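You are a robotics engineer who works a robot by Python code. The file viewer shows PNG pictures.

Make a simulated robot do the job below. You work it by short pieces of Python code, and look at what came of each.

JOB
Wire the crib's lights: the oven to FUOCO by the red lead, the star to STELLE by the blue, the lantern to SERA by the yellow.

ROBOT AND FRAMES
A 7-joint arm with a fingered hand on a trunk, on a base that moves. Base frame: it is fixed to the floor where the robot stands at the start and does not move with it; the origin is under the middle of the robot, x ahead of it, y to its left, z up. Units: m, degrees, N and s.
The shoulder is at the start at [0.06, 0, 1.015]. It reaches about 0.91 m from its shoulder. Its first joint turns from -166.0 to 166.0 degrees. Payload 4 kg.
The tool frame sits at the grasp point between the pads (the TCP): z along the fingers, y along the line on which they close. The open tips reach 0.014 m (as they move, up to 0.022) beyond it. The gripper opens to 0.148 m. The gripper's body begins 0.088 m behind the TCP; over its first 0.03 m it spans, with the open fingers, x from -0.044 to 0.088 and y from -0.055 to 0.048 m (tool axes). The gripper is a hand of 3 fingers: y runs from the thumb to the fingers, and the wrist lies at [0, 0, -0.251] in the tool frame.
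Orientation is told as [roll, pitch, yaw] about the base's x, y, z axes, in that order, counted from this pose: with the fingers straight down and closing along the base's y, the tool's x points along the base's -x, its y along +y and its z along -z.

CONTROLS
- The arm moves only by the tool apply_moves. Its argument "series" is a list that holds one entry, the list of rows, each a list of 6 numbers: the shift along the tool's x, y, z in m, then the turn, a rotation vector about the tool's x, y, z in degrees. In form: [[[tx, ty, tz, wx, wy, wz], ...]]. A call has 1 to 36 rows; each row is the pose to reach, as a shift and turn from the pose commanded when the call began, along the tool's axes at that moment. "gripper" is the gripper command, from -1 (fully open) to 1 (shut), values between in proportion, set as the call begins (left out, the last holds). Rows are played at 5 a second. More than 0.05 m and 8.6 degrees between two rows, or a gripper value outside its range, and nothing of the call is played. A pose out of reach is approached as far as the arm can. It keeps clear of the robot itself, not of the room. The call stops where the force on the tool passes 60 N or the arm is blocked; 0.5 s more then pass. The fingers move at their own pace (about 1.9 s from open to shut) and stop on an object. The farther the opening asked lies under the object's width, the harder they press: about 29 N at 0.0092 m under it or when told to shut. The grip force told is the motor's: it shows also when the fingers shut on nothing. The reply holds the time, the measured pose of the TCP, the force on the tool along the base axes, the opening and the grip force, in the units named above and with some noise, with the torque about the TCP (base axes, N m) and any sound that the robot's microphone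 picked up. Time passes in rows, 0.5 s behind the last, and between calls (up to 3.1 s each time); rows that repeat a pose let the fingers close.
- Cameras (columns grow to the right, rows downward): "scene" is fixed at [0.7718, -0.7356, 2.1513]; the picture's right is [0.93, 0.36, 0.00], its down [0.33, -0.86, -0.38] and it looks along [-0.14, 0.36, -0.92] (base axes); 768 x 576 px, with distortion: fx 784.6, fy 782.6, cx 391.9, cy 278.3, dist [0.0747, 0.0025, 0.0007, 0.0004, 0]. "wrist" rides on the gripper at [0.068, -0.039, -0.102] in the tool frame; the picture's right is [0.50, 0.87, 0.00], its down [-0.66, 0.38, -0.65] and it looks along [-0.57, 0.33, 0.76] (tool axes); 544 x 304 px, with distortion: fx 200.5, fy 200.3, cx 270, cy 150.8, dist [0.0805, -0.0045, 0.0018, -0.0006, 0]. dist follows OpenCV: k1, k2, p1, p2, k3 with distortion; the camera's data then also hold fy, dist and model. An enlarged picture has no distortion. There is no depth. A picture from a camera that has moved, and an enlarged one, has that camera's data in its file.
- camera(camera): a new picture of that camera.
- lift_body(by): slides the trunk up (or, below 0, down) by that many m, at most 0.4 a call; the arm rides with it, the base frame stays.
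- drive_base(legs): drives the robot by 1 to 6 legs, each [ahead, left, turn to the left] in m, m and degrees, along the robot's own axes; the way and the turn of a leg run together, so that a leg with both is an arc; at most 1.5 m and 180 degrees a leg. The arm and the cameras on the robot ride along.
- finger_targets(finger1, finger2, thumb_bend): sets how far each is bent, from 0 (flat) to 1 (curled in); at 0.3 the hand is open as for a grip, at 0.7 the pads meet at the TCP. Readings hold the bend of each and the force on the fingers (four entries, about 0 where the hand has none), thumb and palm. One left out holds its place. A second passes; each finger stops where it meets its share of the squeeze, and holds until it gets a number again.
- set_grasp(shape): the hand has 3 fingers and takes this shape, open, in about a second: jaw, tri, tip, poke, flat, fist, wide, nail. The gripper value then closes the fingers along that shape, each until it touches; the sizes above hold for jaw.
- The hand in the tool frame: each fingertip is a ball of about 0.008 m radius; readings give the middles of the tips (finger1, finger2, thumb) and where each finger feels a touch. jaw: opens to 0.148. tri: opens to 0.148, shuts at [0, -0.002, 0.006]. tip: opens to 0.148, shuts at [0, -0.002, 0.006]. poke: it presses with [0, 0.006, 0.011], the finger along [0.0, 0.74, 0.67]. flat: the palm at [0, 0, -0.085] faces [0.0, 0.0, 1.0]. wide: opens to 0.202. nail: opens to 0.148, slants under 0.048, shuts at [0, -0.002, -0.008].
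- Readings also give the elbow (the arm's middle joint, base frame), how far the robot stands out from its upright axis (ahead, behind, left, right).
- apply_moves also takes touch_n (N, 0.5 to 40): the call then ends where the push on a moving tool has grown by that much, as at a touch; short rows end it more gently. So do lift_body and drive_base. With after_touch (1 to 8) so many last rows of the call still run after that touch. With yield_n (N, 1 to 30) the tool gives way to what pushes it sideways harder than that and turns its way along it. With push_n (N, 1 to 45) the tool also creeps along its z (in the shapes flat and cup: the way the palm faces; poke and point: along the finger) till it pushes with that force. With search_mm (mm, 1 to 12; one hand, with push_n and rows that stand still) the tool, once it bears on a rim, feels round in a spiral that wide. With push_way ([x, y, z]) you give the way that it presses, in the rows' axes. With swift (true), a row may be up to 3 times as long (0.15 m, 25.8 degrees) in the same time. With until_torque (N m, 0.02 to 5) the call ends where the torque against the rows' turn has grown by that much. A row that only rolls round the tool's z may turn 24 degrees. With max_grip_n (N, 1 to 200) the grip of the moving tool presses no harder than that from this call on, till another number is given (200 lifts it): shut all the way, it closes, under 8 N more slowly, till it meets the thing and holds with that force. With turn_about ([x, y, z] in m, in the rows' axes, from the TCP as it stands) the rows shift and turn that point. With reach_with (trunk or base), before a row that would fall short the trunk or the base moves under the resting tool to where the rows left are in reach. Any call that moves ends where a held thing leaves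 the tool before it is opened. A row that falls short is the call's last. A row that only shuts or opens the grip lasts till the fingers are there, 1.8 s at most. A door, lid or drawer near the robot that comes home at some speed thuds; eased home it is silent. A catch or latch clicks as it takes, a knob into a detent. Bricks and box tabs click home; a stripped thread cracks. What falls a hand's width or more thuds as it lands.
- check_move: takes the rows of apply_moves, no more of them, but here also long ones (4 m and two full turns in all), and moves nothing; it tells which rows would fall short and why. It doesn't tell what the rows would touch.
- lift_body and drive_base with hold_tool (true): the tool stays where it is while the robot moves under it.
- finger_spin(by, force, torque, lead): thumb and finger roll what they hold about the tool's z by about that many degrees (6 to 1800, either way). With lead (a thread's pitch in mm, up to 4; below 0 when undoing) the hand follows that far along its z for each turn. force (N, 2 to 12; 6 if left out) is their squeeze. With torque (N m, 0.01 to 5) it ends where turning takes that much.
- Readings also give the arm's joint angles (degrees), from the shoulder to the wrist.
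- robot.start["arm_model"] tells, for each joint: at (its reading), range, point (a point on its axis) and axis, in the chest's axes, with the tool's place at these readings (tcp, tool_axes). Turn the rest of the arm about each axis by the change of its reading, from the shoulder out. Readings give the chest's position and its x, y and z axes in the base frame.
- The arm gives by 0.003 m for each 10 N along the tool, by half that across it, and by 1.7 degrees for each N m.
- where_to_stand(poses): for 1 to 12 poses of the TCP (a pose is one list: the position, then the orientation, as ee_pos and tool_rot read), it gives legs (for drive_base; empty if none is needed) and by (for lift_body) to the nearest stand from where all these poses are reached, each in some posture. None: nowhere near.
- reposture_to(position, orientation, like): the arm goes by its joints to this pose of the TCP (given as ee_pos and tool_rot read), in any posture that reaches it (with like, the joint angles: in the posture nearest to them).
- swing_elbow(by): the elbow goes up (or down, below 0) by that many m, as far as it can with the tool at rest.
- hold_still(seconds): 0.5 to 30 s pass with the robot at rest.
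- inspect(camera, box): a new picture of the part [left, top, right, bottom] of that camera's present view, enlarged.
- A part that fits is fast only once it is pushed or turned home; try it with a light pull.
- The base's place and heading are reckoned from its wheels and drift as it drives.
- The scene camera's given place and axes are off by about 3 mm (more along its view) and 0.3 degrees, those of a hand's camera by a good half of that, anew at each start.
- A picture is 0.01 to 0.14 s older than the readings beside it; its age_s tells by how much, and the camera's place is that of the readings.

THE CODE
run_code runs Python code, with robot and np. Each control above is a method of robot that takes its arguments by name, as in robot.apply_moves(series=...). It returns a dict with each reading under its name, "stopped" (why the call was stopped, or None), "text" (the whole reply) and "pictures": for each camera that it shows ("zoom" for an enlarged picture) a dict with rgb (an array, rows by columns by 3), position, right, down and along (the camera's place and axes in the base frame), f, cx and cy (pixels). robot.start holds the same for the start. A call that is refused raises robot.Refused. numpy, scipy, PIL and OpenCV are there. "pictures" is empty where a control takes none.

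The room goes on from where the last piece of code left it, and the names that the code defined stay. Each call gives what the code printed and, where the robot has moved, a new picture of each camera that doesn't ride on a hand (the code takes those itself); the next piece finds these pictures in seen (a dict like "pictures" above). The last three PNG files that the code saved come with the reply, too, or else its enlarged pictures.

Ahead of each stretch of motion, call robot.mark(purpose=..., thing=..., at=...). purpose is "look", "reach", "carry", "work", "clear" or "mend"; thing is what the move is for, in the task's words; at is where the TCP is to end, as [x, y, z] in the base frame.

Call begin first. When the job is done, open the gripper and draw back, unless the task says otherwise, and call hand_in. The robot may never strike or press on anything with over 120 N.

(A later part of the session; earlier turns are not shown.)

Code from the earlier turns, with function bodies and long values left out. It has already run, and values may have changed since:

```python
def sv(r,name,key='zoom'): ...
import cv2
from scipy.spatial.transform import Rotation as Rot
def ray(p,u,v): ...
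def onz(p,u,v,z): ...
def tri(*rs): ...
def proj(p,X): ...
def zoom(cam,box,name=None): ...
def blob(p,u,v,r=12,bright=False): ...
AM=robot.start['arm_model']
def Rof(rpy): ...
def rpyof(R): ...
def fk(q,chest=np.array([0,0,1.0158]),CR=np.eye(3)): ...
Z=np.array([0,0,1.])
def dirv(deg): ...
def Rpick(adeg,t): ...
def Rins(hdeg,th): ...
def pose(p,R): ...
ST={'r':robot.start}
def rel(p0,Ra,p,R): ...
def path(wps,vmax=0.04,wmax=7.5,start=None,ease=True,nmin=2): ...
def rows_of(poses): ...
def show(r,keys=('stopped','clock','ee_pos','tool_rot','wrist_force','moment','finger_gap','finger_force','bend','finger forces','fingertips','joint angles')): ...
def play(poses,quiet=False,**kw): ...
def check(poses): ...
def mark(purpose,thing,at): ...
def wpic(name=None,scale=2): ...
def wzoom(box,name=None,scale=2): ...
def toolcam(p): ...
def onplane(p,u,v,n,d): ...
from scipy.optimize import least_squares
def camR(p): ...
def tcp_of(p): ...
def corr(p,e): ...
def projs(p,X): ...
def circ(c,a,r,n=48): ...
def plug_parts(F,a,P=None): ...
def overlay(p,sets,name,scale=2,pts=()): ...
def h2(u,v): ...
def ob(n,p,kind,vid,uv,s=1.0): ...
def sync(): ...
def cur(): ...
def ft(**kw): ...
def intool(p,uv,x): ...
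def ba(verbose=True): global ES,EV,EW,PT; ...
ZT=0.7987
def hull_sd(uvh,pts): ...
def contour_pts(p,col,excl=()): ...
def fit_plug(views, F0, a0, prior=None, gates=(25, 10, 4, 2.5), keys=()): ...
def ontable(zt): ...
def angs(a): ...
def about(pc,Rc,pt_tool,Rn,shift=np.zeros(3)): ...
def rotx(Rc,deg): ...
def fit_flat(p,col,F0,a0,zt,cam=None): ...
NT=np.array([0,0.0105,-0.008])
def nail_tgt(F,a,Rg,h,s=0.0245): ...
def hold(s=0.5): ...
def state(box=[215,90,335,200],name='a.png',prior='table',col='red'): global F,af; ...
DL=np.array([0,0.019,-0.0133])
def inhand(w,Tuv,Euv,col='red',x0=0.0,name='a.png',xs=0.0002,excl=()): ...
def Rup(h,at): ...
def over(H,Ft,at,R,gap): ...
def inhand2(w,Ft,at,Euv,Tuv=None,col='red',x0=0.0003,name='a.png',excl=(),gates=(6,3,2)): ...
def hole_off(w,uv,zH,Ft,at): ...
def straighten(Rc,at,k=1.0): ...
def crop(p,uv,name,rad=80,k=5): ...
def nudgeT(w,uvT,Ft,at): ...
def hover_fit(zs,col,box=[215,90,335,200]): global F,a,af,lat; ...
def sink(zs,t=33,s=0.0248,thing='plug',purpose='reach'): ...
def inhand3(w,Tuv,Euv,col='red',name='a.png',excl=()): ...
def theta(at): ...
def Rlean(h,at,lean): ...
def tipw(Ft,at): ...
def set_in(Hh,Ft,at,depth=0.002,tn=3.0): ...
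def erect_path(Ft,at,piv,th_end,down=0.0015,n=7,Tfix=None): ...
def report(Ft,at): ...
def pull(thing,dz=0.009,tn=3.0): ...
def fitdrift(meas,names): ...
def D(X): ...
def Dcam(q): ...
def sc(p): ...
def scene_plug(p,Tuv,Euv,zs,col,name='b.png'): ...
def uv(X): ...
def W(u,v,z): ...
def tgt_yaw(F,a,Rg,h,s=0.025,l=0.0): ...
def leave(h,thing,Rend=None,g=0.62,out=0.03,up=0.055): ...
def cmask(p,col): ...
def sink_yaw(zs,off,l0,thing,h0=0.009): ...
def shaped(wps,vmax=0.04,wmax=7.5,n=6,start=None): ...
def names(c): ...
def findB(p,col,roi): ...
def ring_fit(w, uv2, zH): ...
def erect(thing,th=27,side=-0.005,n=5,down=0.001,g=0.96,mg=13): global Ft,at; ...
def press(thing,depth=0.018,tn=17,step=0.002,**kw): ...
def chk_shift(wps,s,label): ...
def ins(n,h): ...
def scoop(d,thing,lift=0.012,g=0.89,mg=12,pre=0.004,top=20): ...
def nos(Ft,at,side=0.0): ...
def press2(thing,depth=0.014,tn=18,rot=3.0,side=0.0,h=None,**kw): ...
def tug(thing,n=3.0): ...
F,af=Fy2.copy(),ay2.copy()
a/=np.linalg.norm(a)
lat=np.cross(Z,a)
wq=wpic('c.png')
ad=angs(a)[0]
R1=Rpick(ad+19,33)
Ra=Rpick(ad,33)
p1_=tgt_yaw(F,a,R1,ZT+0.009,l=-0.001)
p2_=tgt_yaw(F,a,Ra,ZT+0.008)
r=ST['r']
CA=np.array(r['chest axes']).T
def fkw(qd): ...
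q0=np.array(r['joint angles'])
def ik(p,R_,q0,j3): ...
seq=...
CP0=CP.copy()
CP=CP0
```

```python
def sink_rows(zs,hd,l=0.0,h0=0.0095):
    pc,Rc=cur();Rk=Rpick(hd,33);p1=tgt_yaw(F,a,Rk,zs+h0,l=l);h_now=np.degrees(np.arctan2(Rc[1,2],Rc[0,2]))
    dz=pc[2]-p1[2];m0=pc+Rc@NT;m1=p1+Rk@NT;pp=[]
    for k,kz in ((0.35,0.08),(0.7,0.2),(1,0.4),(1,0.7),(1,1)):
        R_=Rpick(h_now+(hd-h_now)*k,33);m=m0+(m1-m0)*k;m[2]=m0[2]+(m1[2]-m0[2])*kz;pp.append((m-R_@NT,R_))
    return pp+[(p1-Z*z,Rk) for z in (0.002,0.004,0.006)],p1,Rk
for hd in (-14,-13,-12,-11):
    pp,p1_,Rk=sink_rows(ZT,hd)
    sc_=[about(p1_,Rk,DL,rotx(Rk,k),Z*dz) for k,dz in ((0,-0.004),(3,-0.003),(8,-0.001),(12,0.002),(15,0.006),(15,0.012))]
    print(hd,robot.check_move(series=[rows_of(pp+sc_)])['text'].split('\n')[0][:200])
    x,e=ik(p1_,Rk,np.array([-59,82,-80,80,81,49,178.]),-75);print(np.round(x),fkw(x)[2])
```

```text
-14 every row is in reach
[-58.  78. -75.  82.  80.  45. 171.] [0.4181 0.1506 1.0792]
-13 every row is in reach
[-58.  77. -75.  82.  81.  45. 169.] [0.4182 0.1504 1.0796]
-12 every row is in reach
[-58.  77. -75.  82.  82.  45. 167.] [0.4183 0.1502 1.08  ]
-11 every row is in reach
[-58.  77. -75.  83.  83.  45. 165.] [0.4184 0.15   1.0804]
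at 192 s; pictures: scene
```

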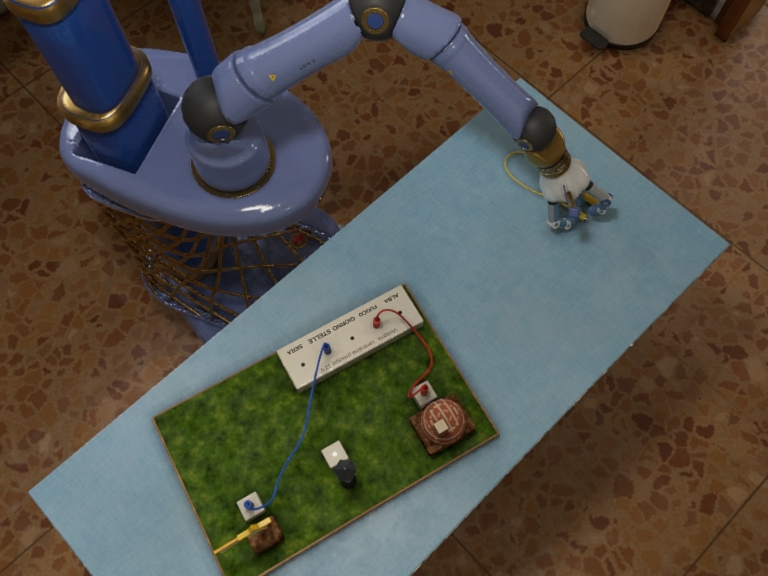

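```python
pp,p1_,Rk=sink_rows(ZT,-13)
mark('reach','yellow lead: first plug',p1_)
r=play(pp,touch_n=3.0)
w=hover_fit(ZT,'yellow');sz=zoom('scene',[530,165,630,240],'b.png')
```

```text
{'stopped': "stopped in row 7: the force on the tool changed by as much as was asked; the commanded pose now lies on the row's line, as far along as the tool got", 'clock': 194.2, 'ee_pos': [0.859, 0.0411, 0.8085], 'tool_rot': [-33.1, -0.1, 77.3], 'wrist_force': [-1.6, -0.3, 3.2], 'moment': [0.14, 0.02, 0.01], 'finger_gap': 0.0256, 'finger_force': 0.0, 'bend': [0.69, 0.68, 0.56], 'finger forces': [0.0, 0.7, 0.0, 0.0, 0.0, 0.1], 'fingertips': [[0.0173, 0.0096, -0.0086], [-0.0181, 0.0102, -0.0085], [0.0006, -0.0205, -0.008]], 'joint angles': [-56.2, 70.9, -66.4, 82.7, 72.2, 37.7, 170.8]}
['touch: [-, [-0.0403, 0.0154, -0.0084], -]', "joints allow a turn about the tool's z of: [0.0, -360.0]", "stopped in row 7: the force on the tool changed by as much as was asked; the commanded pose now lies on the row's line, as far along as the tool got"]
tcp [0.8586 0.0424 0.8073] [-33.1002  -0.0898  77.1603]
F [0.8728 0.0369 0.8052] (-17.8, 0.0) [(211, 1.25)]
fingers ax,lat,h -0.028085640839850955 0.00017453582591370382 0.010376479217985901
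at 194 s; pictures: scene, a.png, b.png
```

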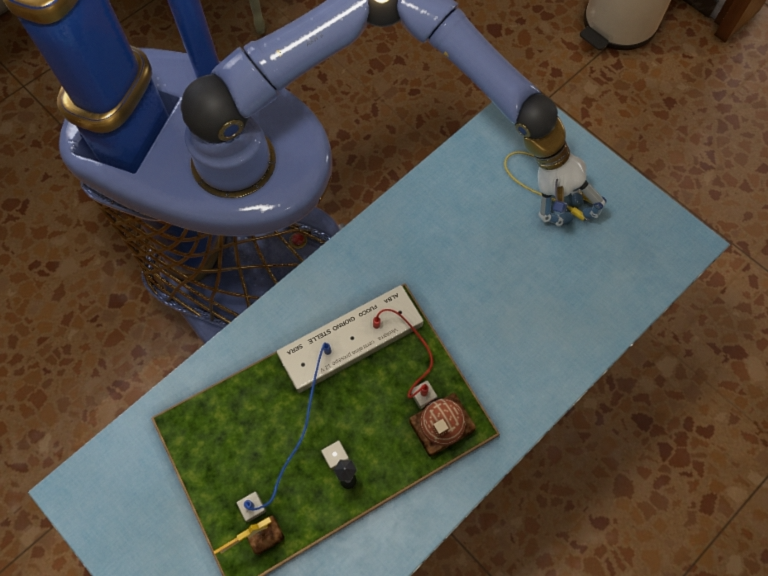

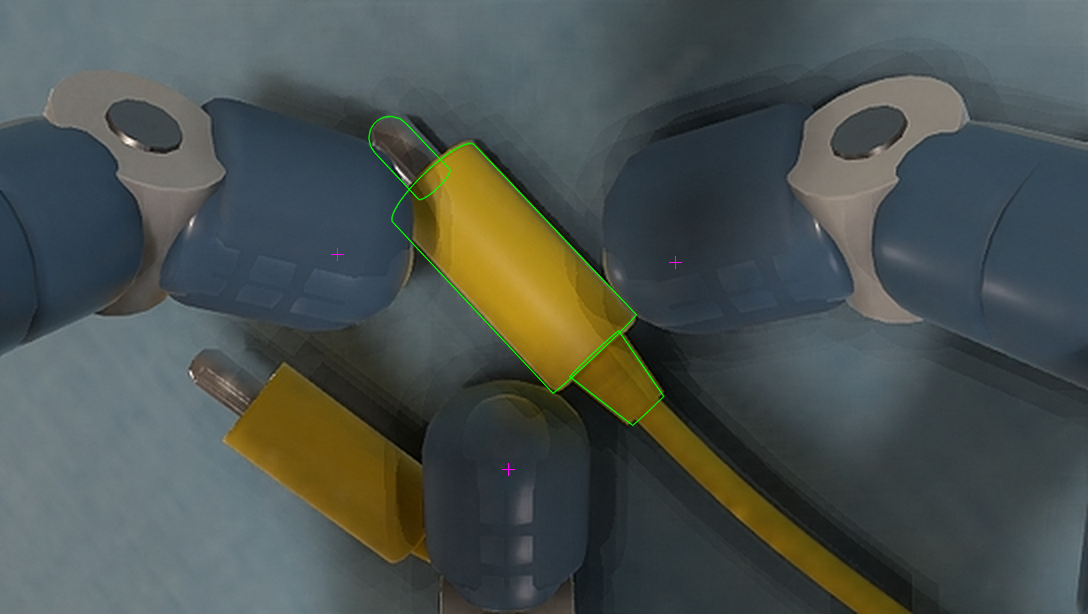

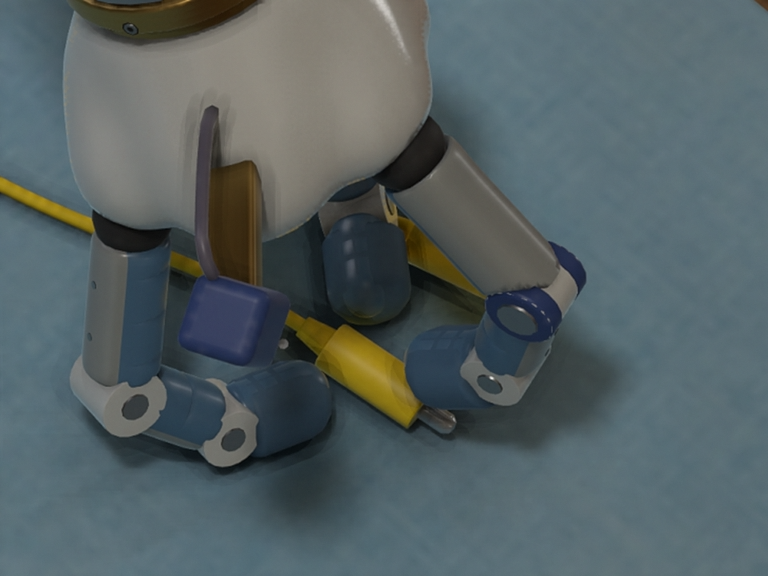

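```python
pc,Rc=cur();d=0.0031*a-0.0005*lat
pp=[(pc+d*0.5+Z*0.001,Rc),(pc+d+Z*0.0005,Rc)]+[(pc+d-Z*z,Rc) for z in (0.001,0.0025,0.004)]
mark('reach','yellow lead: first plug',pc+d-Z*0.0015)
r=play(pp,gripper=0.73,touch_n=3.5)
w=hover_fit(ZT,'yellow')
```

```text
{'stopped': "stopped in row 5: the force on the tool changed by as much as was asked; the commanded pose now lies on the row's line, as far along as the tool got", 'clock': 195.8, 'ee_pos': [0.8625, 0.0394, 0.8092], 'tool_rot': [-33.0, -0.3, 76.7], 'wrist_force': [0.7, -0.8, 2.7], 'moment': [0.13, 0.06, -0.07], 'finger_gap': 0.02, 'finger_force': 0.1, 'bend': [0.7, 0.69, 0.58], 'finger forces': [0.0, 0.5, 0.0, 0.1, 0.0, 0.1], 'fingertips': [[0.0155, 0.0094, -0.0077], [-0.0163, 0.0101, -0.0076], [0.0004, -0.018, -0.0084]], 'joint angles': [-55.5, 71.4, -66.5, 81.5, 71.7, 38.2, 172.1]}
['touch: [-, [-0.0179, 0.0167, 0.0005], -]', "joints allow a turn about the tool's z of: [0.0, -360.0]", "stopped in row 5: the force on the tool changed by as much as was asked; the commanded pose now lies on the row's line, as far along as the tool got"]
tcp [0.8623 0.0397 0.8072] [-33.0153  -0.2561  76.7276]
F [0.8742 0.036  0.8052] (-15.3, -0.0) [(147, 1.21)]
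fingers ax,lat,h -0.024796093887769474 0.00035478405545914316 0.009588622817237713
at 196 s; pictures: scene, a.png
```

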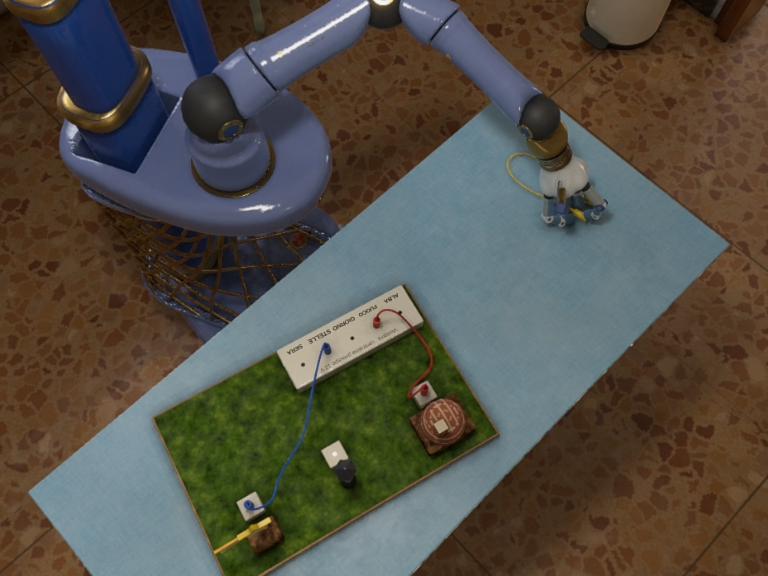

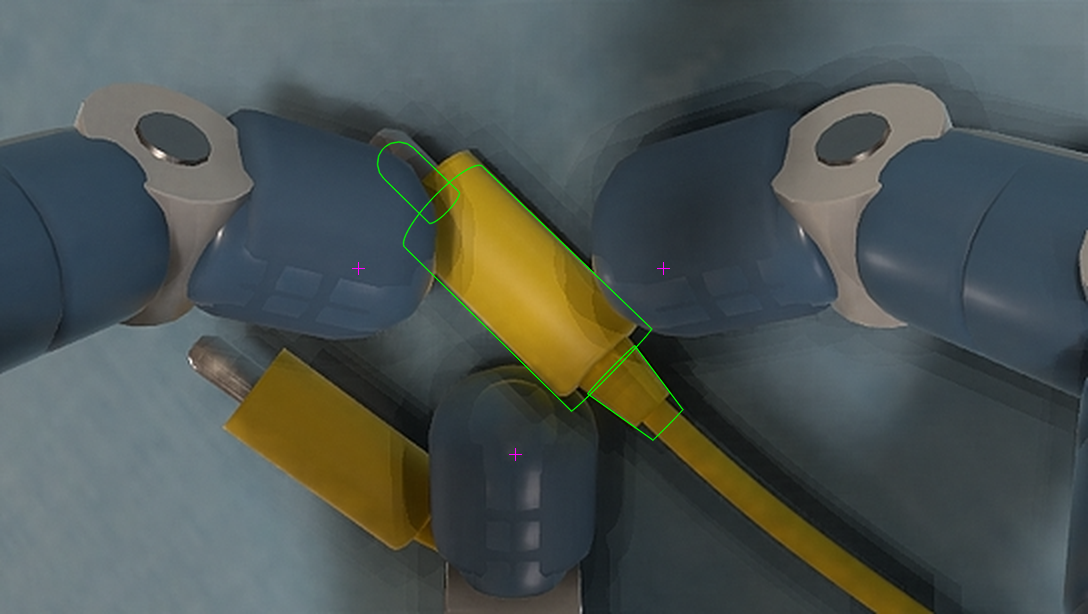

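```python
pc,Rc=cur();q=corr(w,EW)
for zo,sg in ((0.0,0.00005),(0.0,0.002)):
    Ff,aff,e=fit_plug([(q,contour_pts(w,'yellow',excl=[(180,70,222,150),(100,160,225,290)]))],F+0.0024*a,dirv(-17),prior=lambda F,a:[a[2]/0.001,(F[2]-ZT-0.0065-zo)/sg],gates=(5,3,2),keys=[(q,'E',h2(655,410),0.6),(q,'T',h2(391,149),0.8)]);print(Ff,angs(aff),e)
    m=pc+Rc@NT;a_=dirv(angs(aff)[0]);print((m-Ff)@a_,(m-Ff)@np.cross(Z,a_),m[2]-Ff[2]+0.0065)
overlay(q,plug_parts(Ff,aff),'a.png')
sz=zoom('scene',[545,190,605,235],'b.png')
```

```text
[0.8761 0.0355 0.8052] (-15.1, 0.0) [(160, 1.01)]
-0.027566557860431037 -3.0422901348721685e-05 0.009475581061209985
[0.8764 0.0365 0.8034] (-15.4, -0.0) [(163, 0.97)]
-0.02757552399850801 -0.0011949882268541886 0.01125312366175129
at 196 s; pictures: a.png, b.png
```

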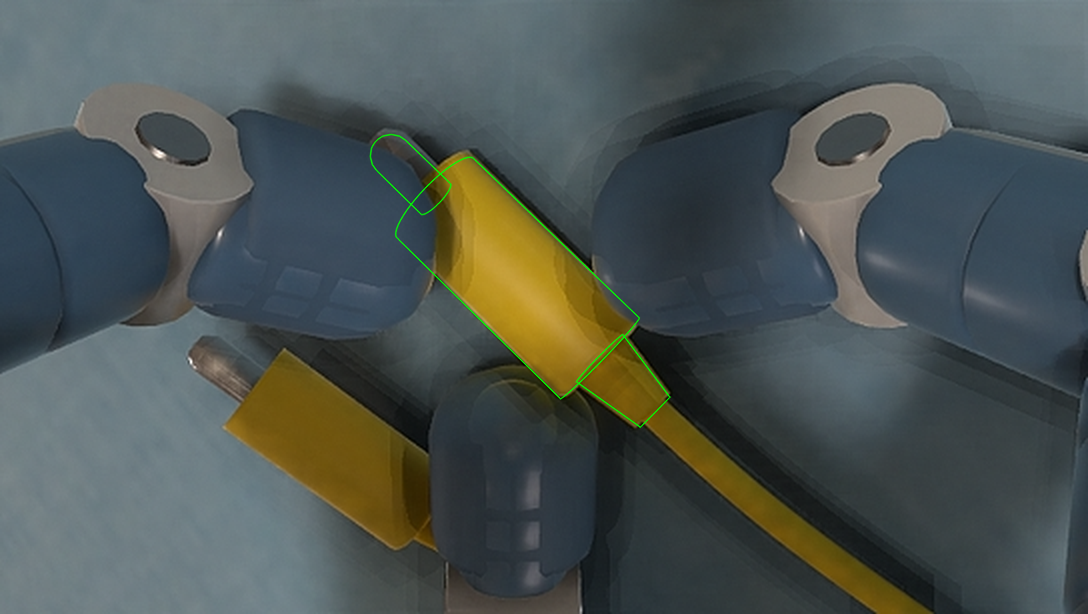

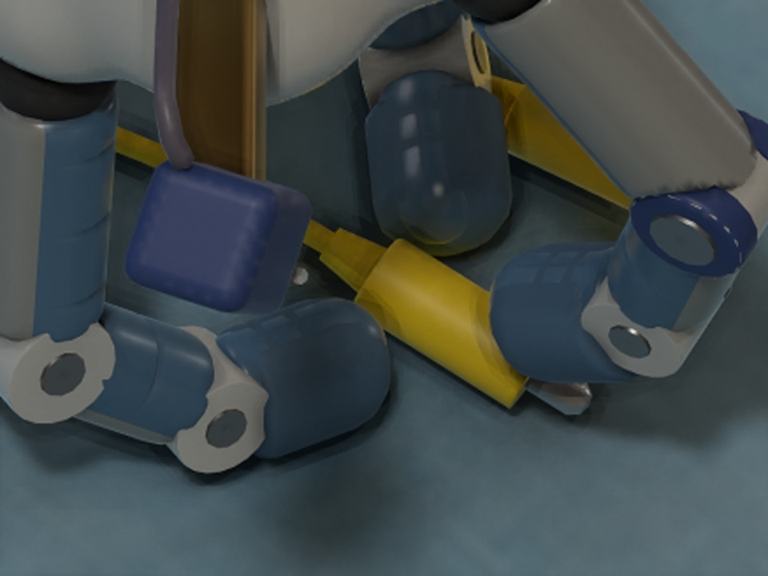

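```python
F=np.array([0.8762,0.0359,ZT+0.0065]);af=dirv(-15.2);a=af.copy();lat=np.cross(Z,a)
pc,Rc=cur()
pp=[(pc+0.0011*lat+Z*0.0005,Rc),(pc+0.0011*lat+0.0028*a-Z*0.0003,Rc)]
mark('reach','yellow lead: first plug',pp[-1][0])
r=play(pp);sync();pc,Rc=cur();w=wzoom([215,90,335,200]);q=corr(w,EW)
Ff,aff,e=fit_plug([(q,contour_pts(w,'yellow',excl=[(180,70,222,150),(100,160,225,290)]))],F,af,prior=lambda F,a:[a[2]/0.001,(F[2]-ZT-0.0065)/0.0005],gates=(14,8,4,2));print(Ff,angs(aff),e)
m=pc+Rc@NT;a_=dirv(angs(aff)[0]);print((m-Ff)@a_,(m-Ff)@np.cross(Z,a_),m[2]-Ff[2]+0.0065)
overlay(q,plug_parts(Ff,aff),'a.png')
```

```text
{'stopped': None, 'clock': 196.5, 'ee_pos': [0.8642, 0.0432, 0.8078], 'tool_rot': [-32.9, -0.3, 76.8], 'wrist_force': [-1.2, 0.6, 2.9], 'moment': [0.13, 0.05, 0.03], 'finger_gap': 0.0205, 'finger_force': 0.1, 'bend': [0.7, 0.7, 0.58], 'finger forces': [0.0, 0.6, 0.0, 0.0, 0.0, 0.0], 'fingertips': [[0.016, 0.0084, -0.0081], [-0.0163, 0.0105, -0.0082], [0.0004, -0.018, -0.0084]], 'joint angles': [-55.4, 71.6, -66.6, 80.9, 71.5, 38.5, 172.6]}
['touch: [-, [-0.0373, 0.0175, -0.0083], -]', "joints allow a turn about the tool's z of: [0.0, -360.0]"]
[0.8769 0.0369 0.8052] (-15.2, 0.0) [(149, 1.05)]
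-0.027255745072060692 0.002617842473719523 0.009396556492341994
at 197 s; pictures: scene, a.png
```

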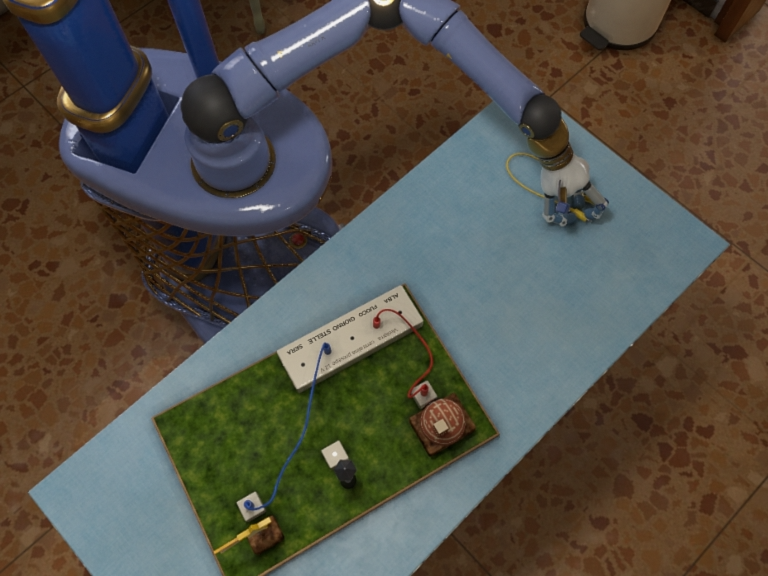

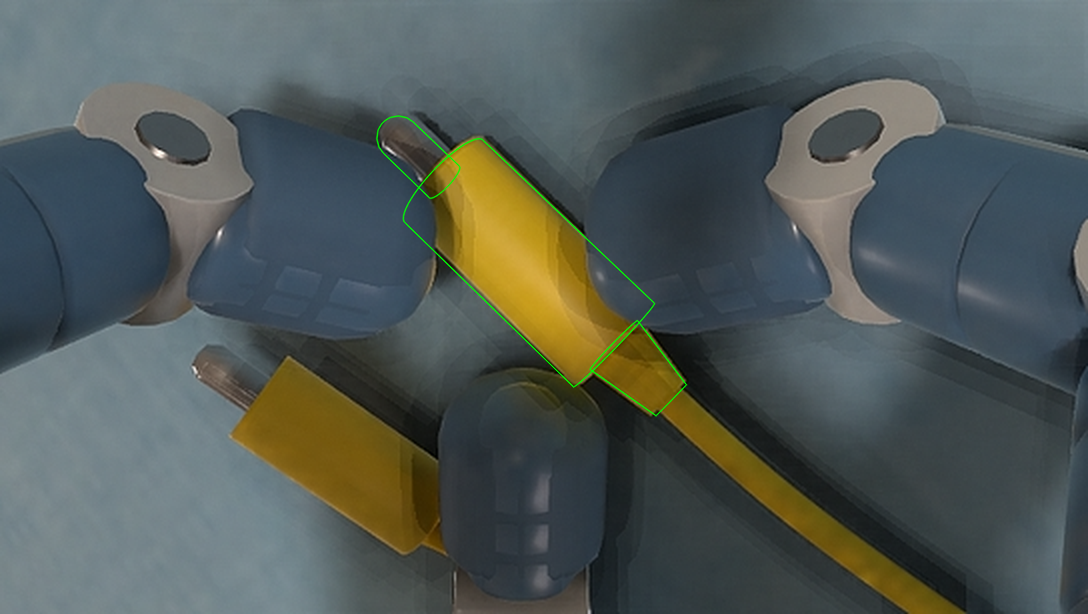

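```python
szp=sz;sz=zoom('scene',[545,190,605,235],'b.png')
print(cur()[0])
g0=cv2.cvtColor(szp['rgb'],cv2.COLOR_RGB2GRAY).astype(np.float32);g1=cv2.cvtColor(sz['rgb'],cv2.COLOR_RGB2GRAY).astype(np.float32)
qs=sc(sz)
for nm,(x0,y0,x1,y1),z in (('plug front',(470,370,600,425),0.805),('plug rear',(315,225,400,290),0.805),('finger1 DIP',(185,395,265,470),0.815),('f2 tip',(380,150,500,250),0.812),('camera',(130,170,300,300),0.92),('thumb',(640,190,750,280),0.87)):
    t=g0[y0:y1,x0:x1];res=cv2.matchTemplate(g1,t,cv2.TM_CCOEFF_NORMED);_,mx,_,loc=cv2.minMaxLoc(res)
    c=((x0+x1)/2,(y0+y1)/2);dX=onz(qs,c[0]+loc[0]-x0,c[1]+loc[1]-y0,z)-onz(qs,*c,z);print(nm,loc[0]-x0,loc[1]-y0,round(mx,2),'along',round(dX@a,4),'lat',round(dX@lat,4))
```

```text
[0.8641 0.0435 0.8071]
plug front 0 -1 0.85 along -0.0001 lat 0.0001
plug rear 1 0 0.91 along 0.0001 lat 0.0001
finger1 DIP 16 -11 0.99 along 0.001 lat 0.003
f2 tip 0 -1 0.67 along -0.0001 lat 0.0001
camera 14 -11 0.91 along 0.0007 lat 0.0026
thumb 11 -12 0.99 along 0.0003 lat 0.0026
at 197 s; pictures: b.png
```

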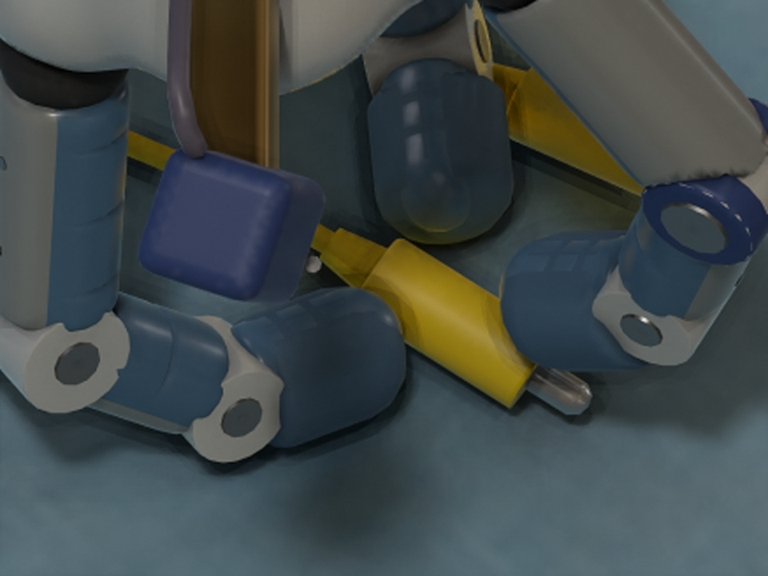

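```python
import re
def cmd_pose(extra=(0,0,0,0,0,0)):
    # mean of the fingertips that check_move reports, dithered to beat the 1 mm rounding
    pc,Rc=cur();acc=[];rng=np.random.default_rng(0)
    for i in range(24):
        dd=rng.uniform(-0.001,0.001,3);row=np.array(extra,float);row[:3]+=dd
        t=robot.check_move(series=[[row.tolist()]])['text'];tp=np.array(eval(t.split('(base frame): ')[1].split('\n')[0]))
        acc.append(tp-Rc@dd)
    return np.mean(acc,0),t
pc,Rc=cur();tips=np.array(ST['r']['fingertips'])
for ex in ((0,0,0,0,0,0),(0,0,0,0,0,-3)):
    tp,t=cmd_pose(ex);Rx=Rc@Rot.from_rotvec(np.radians(ex[3:])).as_matrix();me=pc+tips@Rx.T
    dd=(tp-me).mean(0);print(t.split('\n')[0][:100],'| commanded - measured',dd,'along',dd@a,'lat',dd@lat)
print(ST['r']['ee_pos'],pc)
```

```text
every row is in reach | commanded - measured [-0.0001 -0.0012 -0.001 ] along 0.00023059184118780663 lat -0.001194686899533707
every row is in reach | commanded - measured [-0.0001 -0.0013 -0.001 ] along 0.000261037806530977 lat -0.001299721921281632
[0.8642, 0.0432, 0.8078] [0.8641 0.0435 0.8071]
at 197 s; pictures: scene
```

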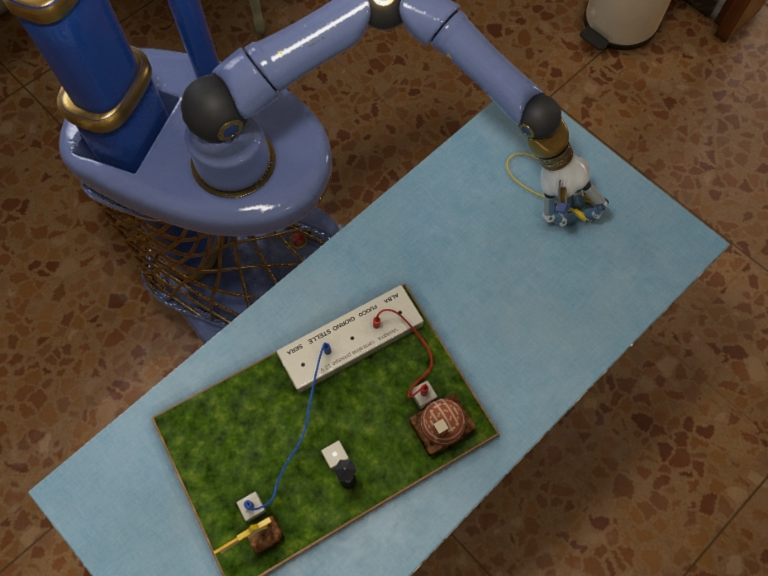

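```python
pc,Rc=cur();Rn=Rot.from_euler('z',1.2,degrees=True).as_matrix()@Rc
pp=[about(pc,Rc,NT,Rn,0.0012*a-0.0013*lat+Z*0.001),about(pc,Rc,NT,Rn,0.0025*a-0.0016*lat)]
mark('reach','yellow lead: first plug',pp[-1][0])
r=play(pp);sync();pc,Rc=cur();w=wzoom([215,90,335,200]);q=corr(w,EW)
Ff,aff,e=fit_plug([(q,contour_pts(w,'yellow',excl=[(180,70,222,150),(100,160,225,290)]))],F,af,prior=lambda F,a:[a[2]/0.001,(F[2]-ZT-0.0065)/0.0005],gates=(14,8,4,2));print(Ff,angs(aff),e)
m=pc+Rc@NT;a_=dirv(angs(aff)[0]);print((m-Ff)@a_,(m-Ff)@np.cross(Z,a_),m[2]-Ff[2]+0.0065)
overlay(q,plug_parts(Ff,aff),'a.png')
```

```text
{'stopped': None, 'clock': 197.2, 'ee_pos': [0.8673, 0.041, 0.8074], 'tool_rot': [-32.9, -0.2, 78.3], 'wrist_force': [-1.3, 0.1, 2.7], 'moment': [0.11, 0.03, 0.06], 'finger_gap': 0.0205, 'finger_force': 0.0, 'bend': [0.7, 0.7, 0.58], 'finger forces': [0.0, 0.3, 0.0, 0.1, 0.0, 0.0], 'fingertips': [[0.016, 0.0084, -0.0081], [-0.0157, 0.0092, -0.008], [0.0004, -0.018, -0.0084]], 'joint angles': [-54.6, 71.0, -65.6, 80.9, 72.1, 37.8, 169.9]}
['touch: [-, [-0.0385, 0.015, -0.0079], -]', "joints allow a turn about the tool's z of: [0.0, -360.0]"]
[0.8753 0.0358 0.8052] (-15.2, 0.0) [(174, 1.13)]
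-0.024567378753747964 0.0016199433173852604 0.00899025222419974
at 197 s; pictures: scene, a.png
```

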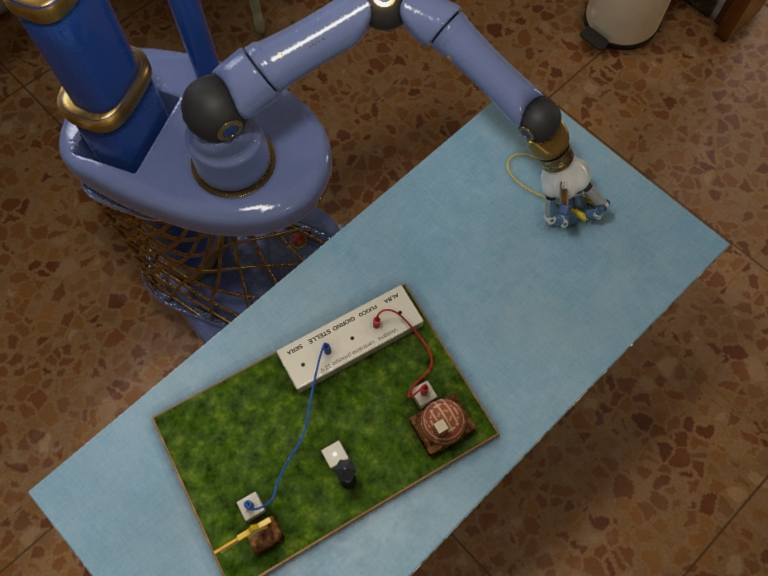

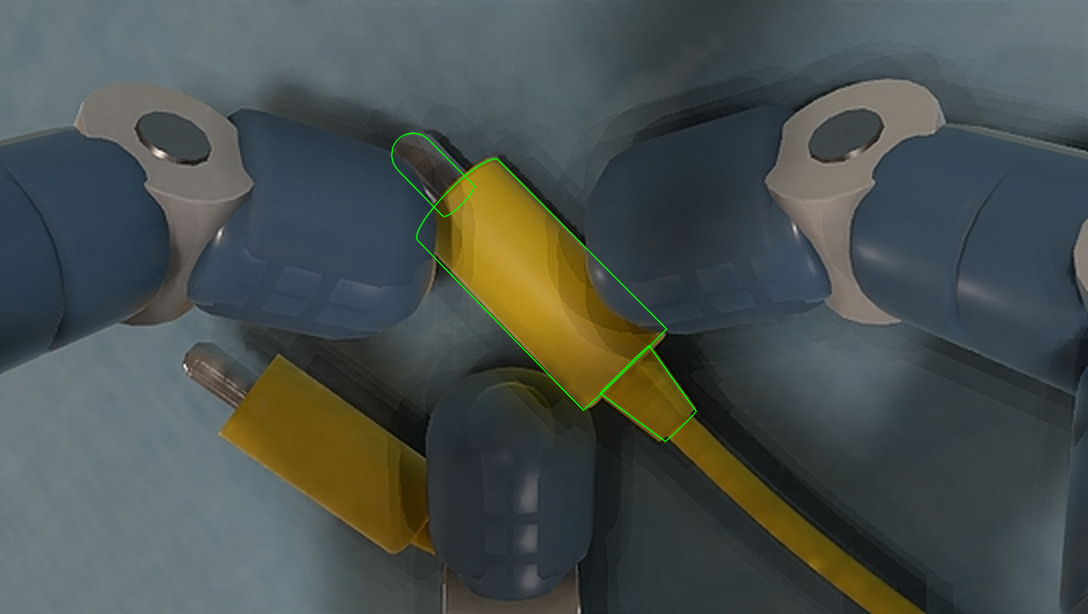

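```python
r=scoop(-0.0003*a-0.0013*lat,'yellow lead: first plug',pre=0.0048,top=17)
sync();w=wzoom([215,90,335,200],'a.png');sz=zoom('scene',[530,170,630,245],'b.png')
```

```text
wrist [ 0.2743 -0.1303] 0.9865841324681118
{'stopped': None, 'clock': 200.2, 'ee_pos': [0.8643, 0.0381, 0.8265], 'tool_rot': [-49.8, 0.0, 78.5], 'wrist_force': [-0.6, -0.4, -0.2], 'moment': [0.0, 0.0, 0.01], 'finger_gap': 0.0099, 'finger_force': 5.0, 'bend': [0.72, 0.72, 0.62], 'finger forces': [5.5, 5.3, 0.0, 0.0, 1.5, 0.0], 'fingertips': [[0.0121, 0.0048, -0.009], [-0.0128, 0.005, -0.0079], [-0.0002, -0.0092, -0.0106]], 'joint angles': [-60.4, 65.5, -58.5, 94.8, 99.2, 12.0, 140.1]}
['touch: [[0.0059, 0.0066, -0.0032], [-0.0064, 0.0075, -0.0038], [0.0002, -0.0045, -0.0027]]', "joints allow a turn about the tool's z of: [100.0, -340.0]"]
at 200 s; pictures: scene, a.png, b.png
```

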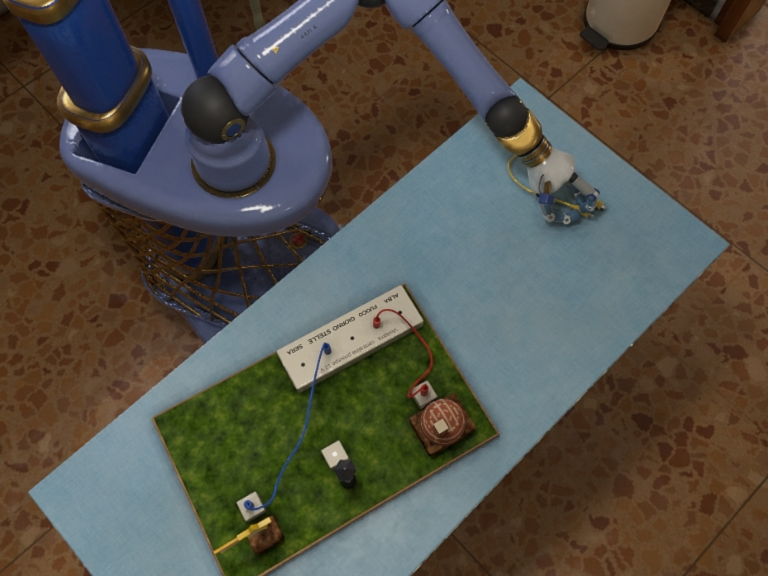

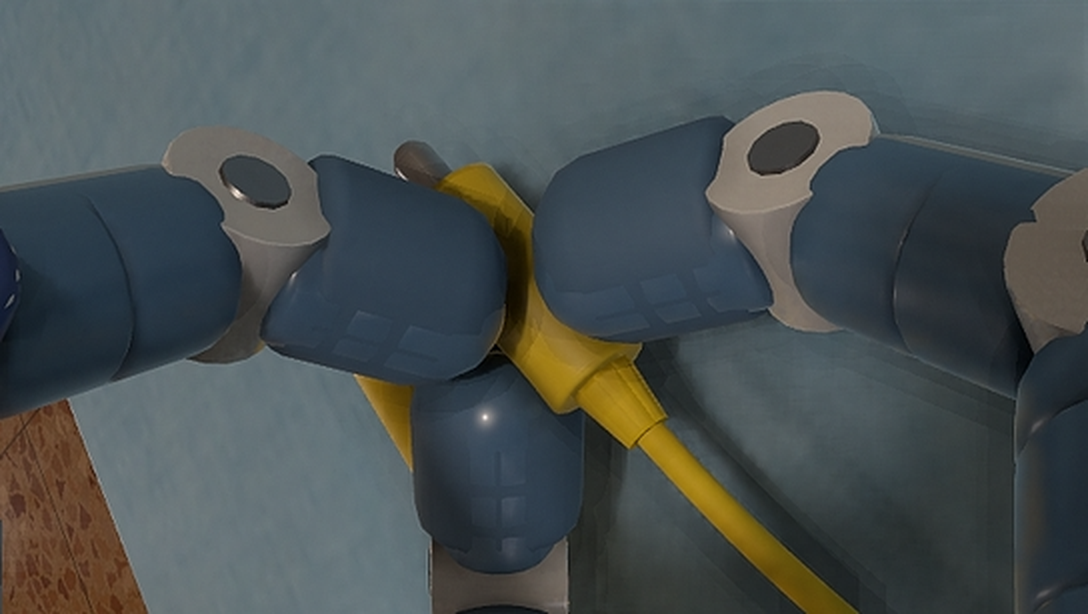

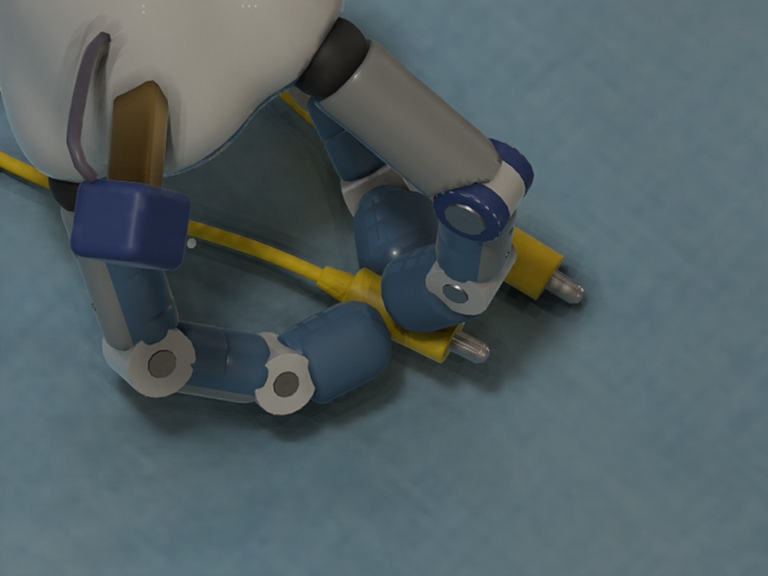

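```python
pc,Rc=cur()
pp=[about(pc,Rc,DL,rotx(Rc,-k),Z*z) for k,z in ((0,0.002),(1,0.006),(2,0.012),(4,0.02))]
check(pp)
mark('carry','yellow lead: first plug',pp[-1][0])
r=play(pp,gripper=0.935,max_grip_n=12)
sync();w=wzoom([215,90,335,200],'a.png')
```

```text
every row is in reach
fingertips at the last pose, as now bent (base frame): [[0.854, 0.029, 0.846], [0.859, 0.054, 0.846], [0.864, 0.039, 0.859]]
{'stopped': None, 'clock': 201.4, 'ee_pos': [0.8651, 0.0407, 0.8435], 'tool_rot': [-46.0, 0.2, 78.5], 'wrist_force': [-0.2, 0.0, -0.5], 'moment': [0.02, 0.02, 0.02], 'finger_gap': 0.0094, 'finger_force': 12.1, 'bend': [0.72, 0.72, 0.9], 'finger forces': [10.3, 10.3, 0.1, 0.0, 7.2, 0.1], 'fingertips': [[0.0121, 0.0048, -0.009], [-0.0124, 0.005, -0.0085], [-0.0004, -0.0084, -0.0123]], 'joint angles': [-60.2, 64.7, -61.9, 92.0, 79.2, 18.9, 159.0]}
['touch: [[0.0061, 0.006, -0.0014], [-0.0055, 0.007, -0.0017], [0.0002, -0.0019, -0.0041]]', "joints allow a turn about the tool's z of: [10.0, -360.0]"]
at 201 s; pictures: scene, a.png
```

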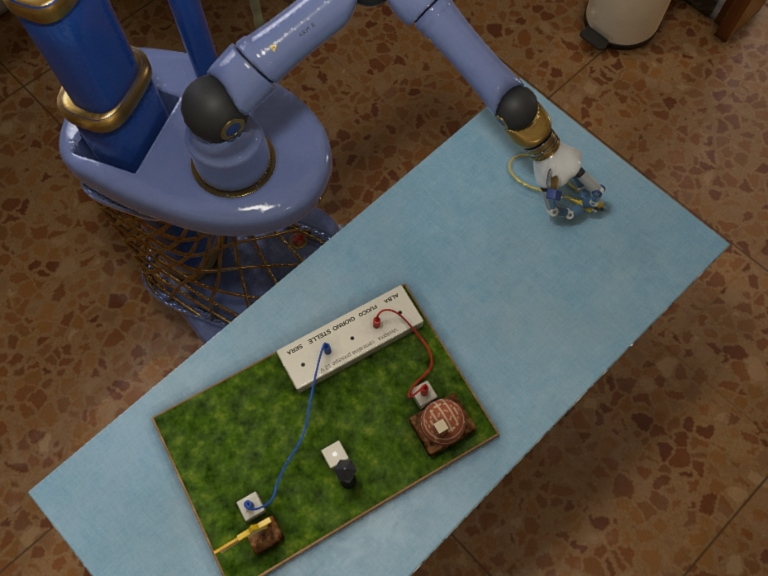

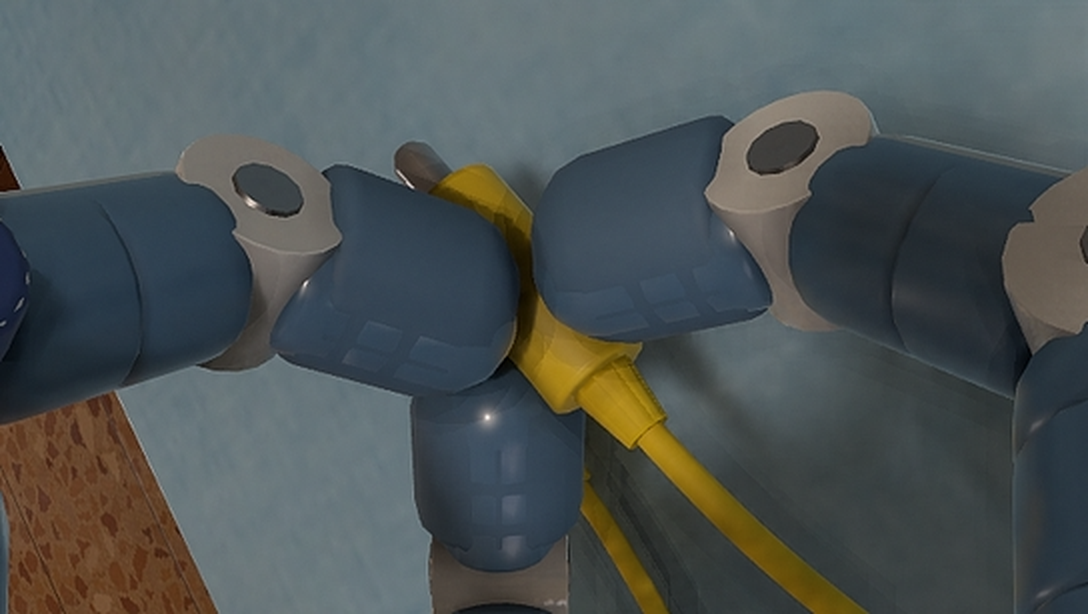

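```python
Ft,at=inhand3(w,h2(415,162),h2(650,432),'yellow',name='b.png',excl=[(170,180,212,250),(285,230,345,307)])
sz=zoom('scene',[220,320,400,540],'a.png');qs=sc(sz);m=cmask(sz,'blue')
qw=corr(wq,EW);mw=cmask(wq,'blue');vv,uu=np.nonzero(mw);Pw=np.column_stack([uu,vv]).astype(float)
for v in range(90,500,35):
    us=np.nonzero(m[v])[0]
    if len(us):
        u=us.max()-2;zs=np.arange(0.82,0.92,0.002);X=np.array([onz(qs,u,v,z) for z in zs]);pw=projs(qw,X)
        dmin=np.array([np.linalg.norm(Pw-p,axis=1).min() for p in pw])
        print(v,uv(onz(qs,u,v,0.86)),'z seen by wrist',np.round(zs[dmin<0.8][[0,-1]],3) if (dmin<0.8).any() else None)
pc,Rc=cur();print(uv(pc))
wps=[(W(0.36,0.02,0.97),Rpick(8,28)),(W(0.33,0.0,1.11),Rpick(40,2)),(W(0.23,-0.025,1.21),Rpick(72,-16)),(W(0.0,-0.03,1.27),Rpick(98,-24)),(W(-0.22,-0.005,1.25),Rpick(112,-27)),(W(-0.405,0.045,1.195),Rpick(120,-28))]
pp=shaped(wps,vmax=0.042);print(len(pp));check(pp)
for p,R_ in pp[::3]:print(uv(p),round(p[2],3),np.round(rpyof(R_)))
```

```text
keys [-0.0001 -0.0132  0.0165] [-0.0001  0.0178 -0.014 ] 0.043424040770881876 theta 45.45066507308788
fit [-0.     -0.008   0.0107] [ 0.0003 -0.7169  0.6972] [(113, 1.08)] theta 45.797305539152966 side 0.01569543660656131
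  s 0.0185 x 0.0061 n -0.0011
  s 0.0195 x -0.0055 n -0.0016
  s 0.0147 x 0.0002 n 0.0064
90 [-0.201   0.0581] z seen by wrist [0.852 0.884]
125 [-0.217   0.0759] z seen by wrist [0.82  0.852]
160 [-0.2321  0.0939] z seen by wrist None
195 [-0.2466  0.1119] z seen by wrist None
230 [-0.2602  0.1299] z seen by wrist [0.912 0.916]
265 [-0.2737  0.1478] z seen by wrist [0.896 0.902]
300 [-0.2892  0.1641] z seen by wrist [0.884 0.892]
335 [-0.3077  0.1785] z seen by wrist [0.876 0.884]
370 [-0.3297  0.1905] z seen by wrist [0.872 0.886]
405 [-0.3493  0.2035] z seen by wrist [0.866 0.884]
440 [-0.3655  0.2182] z seen by wrist [0.856 0.876]
475 [-0.3815  0.2327] z seen by wrist [0.846 0.868]
[0.3646 0.0397]
35
would fall short: row 11, 12, 13, 14, 15, 16, 17, 18, 19 (row 11: the arm is stretched; short by 0.022 m and 6.0 degrees; another posture of the arm reaches the last pose; with reach_with the robot looks for a place from which the rows are in reach)
fingertips at the last pose, as now bent (base frame): [[0.39, -0.554, 1.203], [0.369, -0.566, 1.203], [0.373, -0.548, 1.2]]
[0.3646 0.0386] 0.849 [-45.   0.  79.]
[0.363  0.0303] 0.903 [-38.   1.  88.]
[0.3556 0.0173] 0.993 [-23.   1. 103.]
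[0.3399 0.006 ] 1.071 [ -9.   1. 121.]
[ 0.3068 -0.0069] 1.139 [  3.   1. 139.]
[ 0.2387 -0.0213] 1.198 [ 14.   1. 158.]
[ 0.1341 -0.0302] 1.243 [ 20.   0. 174.]
[ 0.0126 -0.0293] 1.265 [  24.    0. -174.]
[-0.1104 -0.0199] 1.262 [  26.    0. -165.]
[-0.2321 -0.0007] 1.245 [  27.    0. -158.]
[-0.3428  0.0264] 1.217 [  28.   -0. -152.]
[-0.3991  0.043 ] 1.197 [  28.   -0. -150.]
at 201 s; pictures: scene, b.png, a.png
```

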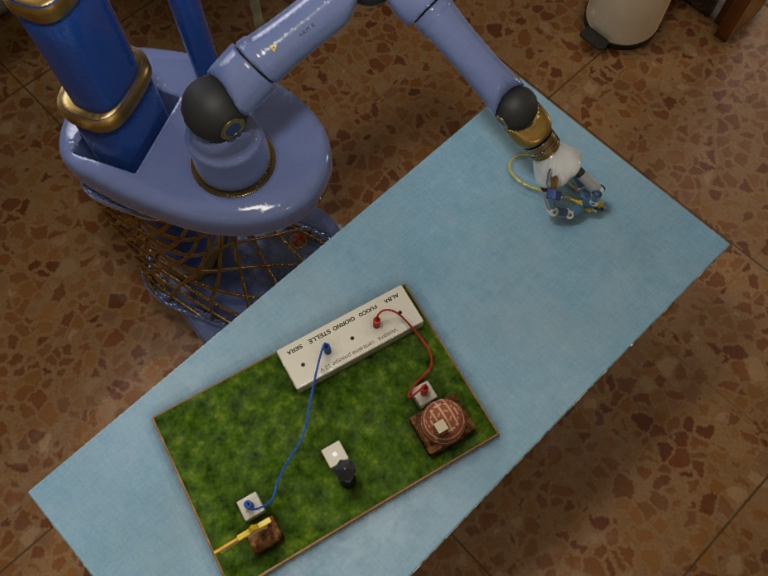

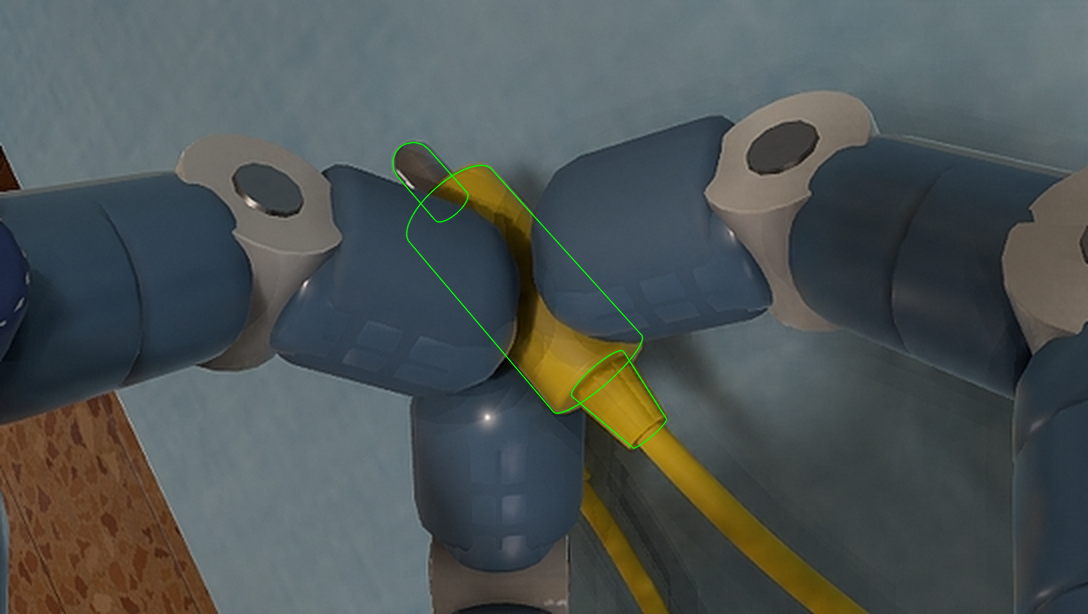

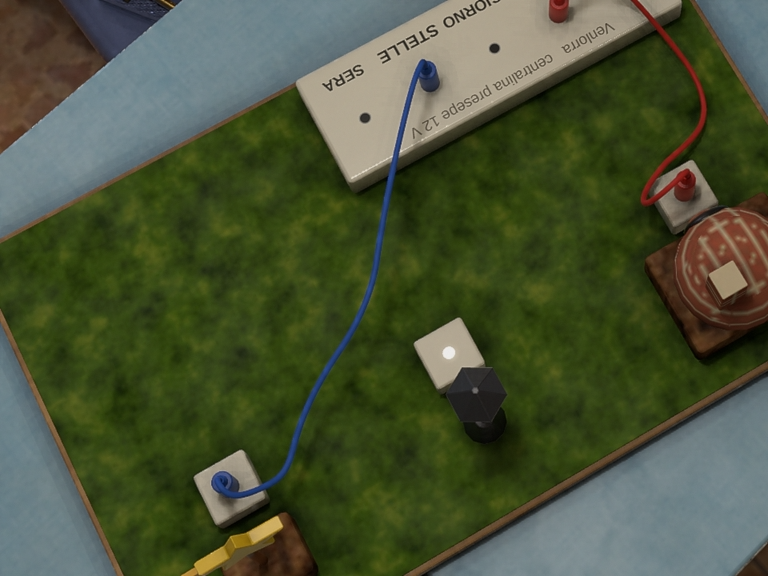

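```python
wps=[(W(0.362,0.025,0.98),Rpick(0,38)),(W(0.345,0.005,1.14),Rpick(14,33)),(W(0.28,-0.015,1.225),Rpick(32,30)),(W(0.13,-0.03,1.26),Rpick(58,20)),(W(-0.05,-0.035,1.26),Rpick(90,-8)),(W(-0.25,-0.02,1.24),Rpick(114,-24)),(W(-0.405,0.045,1.195),Rpick(126,-28))]
pp=shaped(wps,vmax=0.043);print(len(pp));check(pp)
SH=np.array([0.213,-0.111,1.0155])
for p,R_ in pp[::3]:print(uv(p),round(p[2],3),np.round(rpyof(R_)),round(np.linalg.norm(p-0.251*R_[:,2]-SH),3))
```

```text
33
every row is in reach
fingertips at the last pose, as now bent (base frame): [[0.389, -0.553, 1.203], [0.37, -0.567, 1.203], [0.372, -0.549, 1.2]]
[0.3647 0.0389] 0.85 [-46.   0.  79.] 0.51
[0.3635 0.0321] 0.914 [-42.   0.  84.] 0.515
[0.3566 0.019 ] 1.034 [-36.   0.  94.] 0.549
[0.3253 0.0009] 1.152 [-32.   0. 108.] 0.592
[ 0.2448 -0.0179] 1.229 [-28.   0. 128.] 0.618
[ 0.1342 -0.0294] 1.256 [-19.   1. 148.] 0.628
[ 0.034 -0.034] 1.26 [ -6.   1. 166.] 0.624
[-0.0695 -0.0345] 1.258 [   9.    1. -178.] 0.59
[-0.1915 -0.0256] 1.247 [  20.    0. -163.] 0.54
[-0.3119  0.0046] 1.223 [  26.    0. -151.] 0.522
[-0.3872  0.0358] 1.201 [  28.   -0. -145.] 0.536
at 201 s; pictures: scene
```

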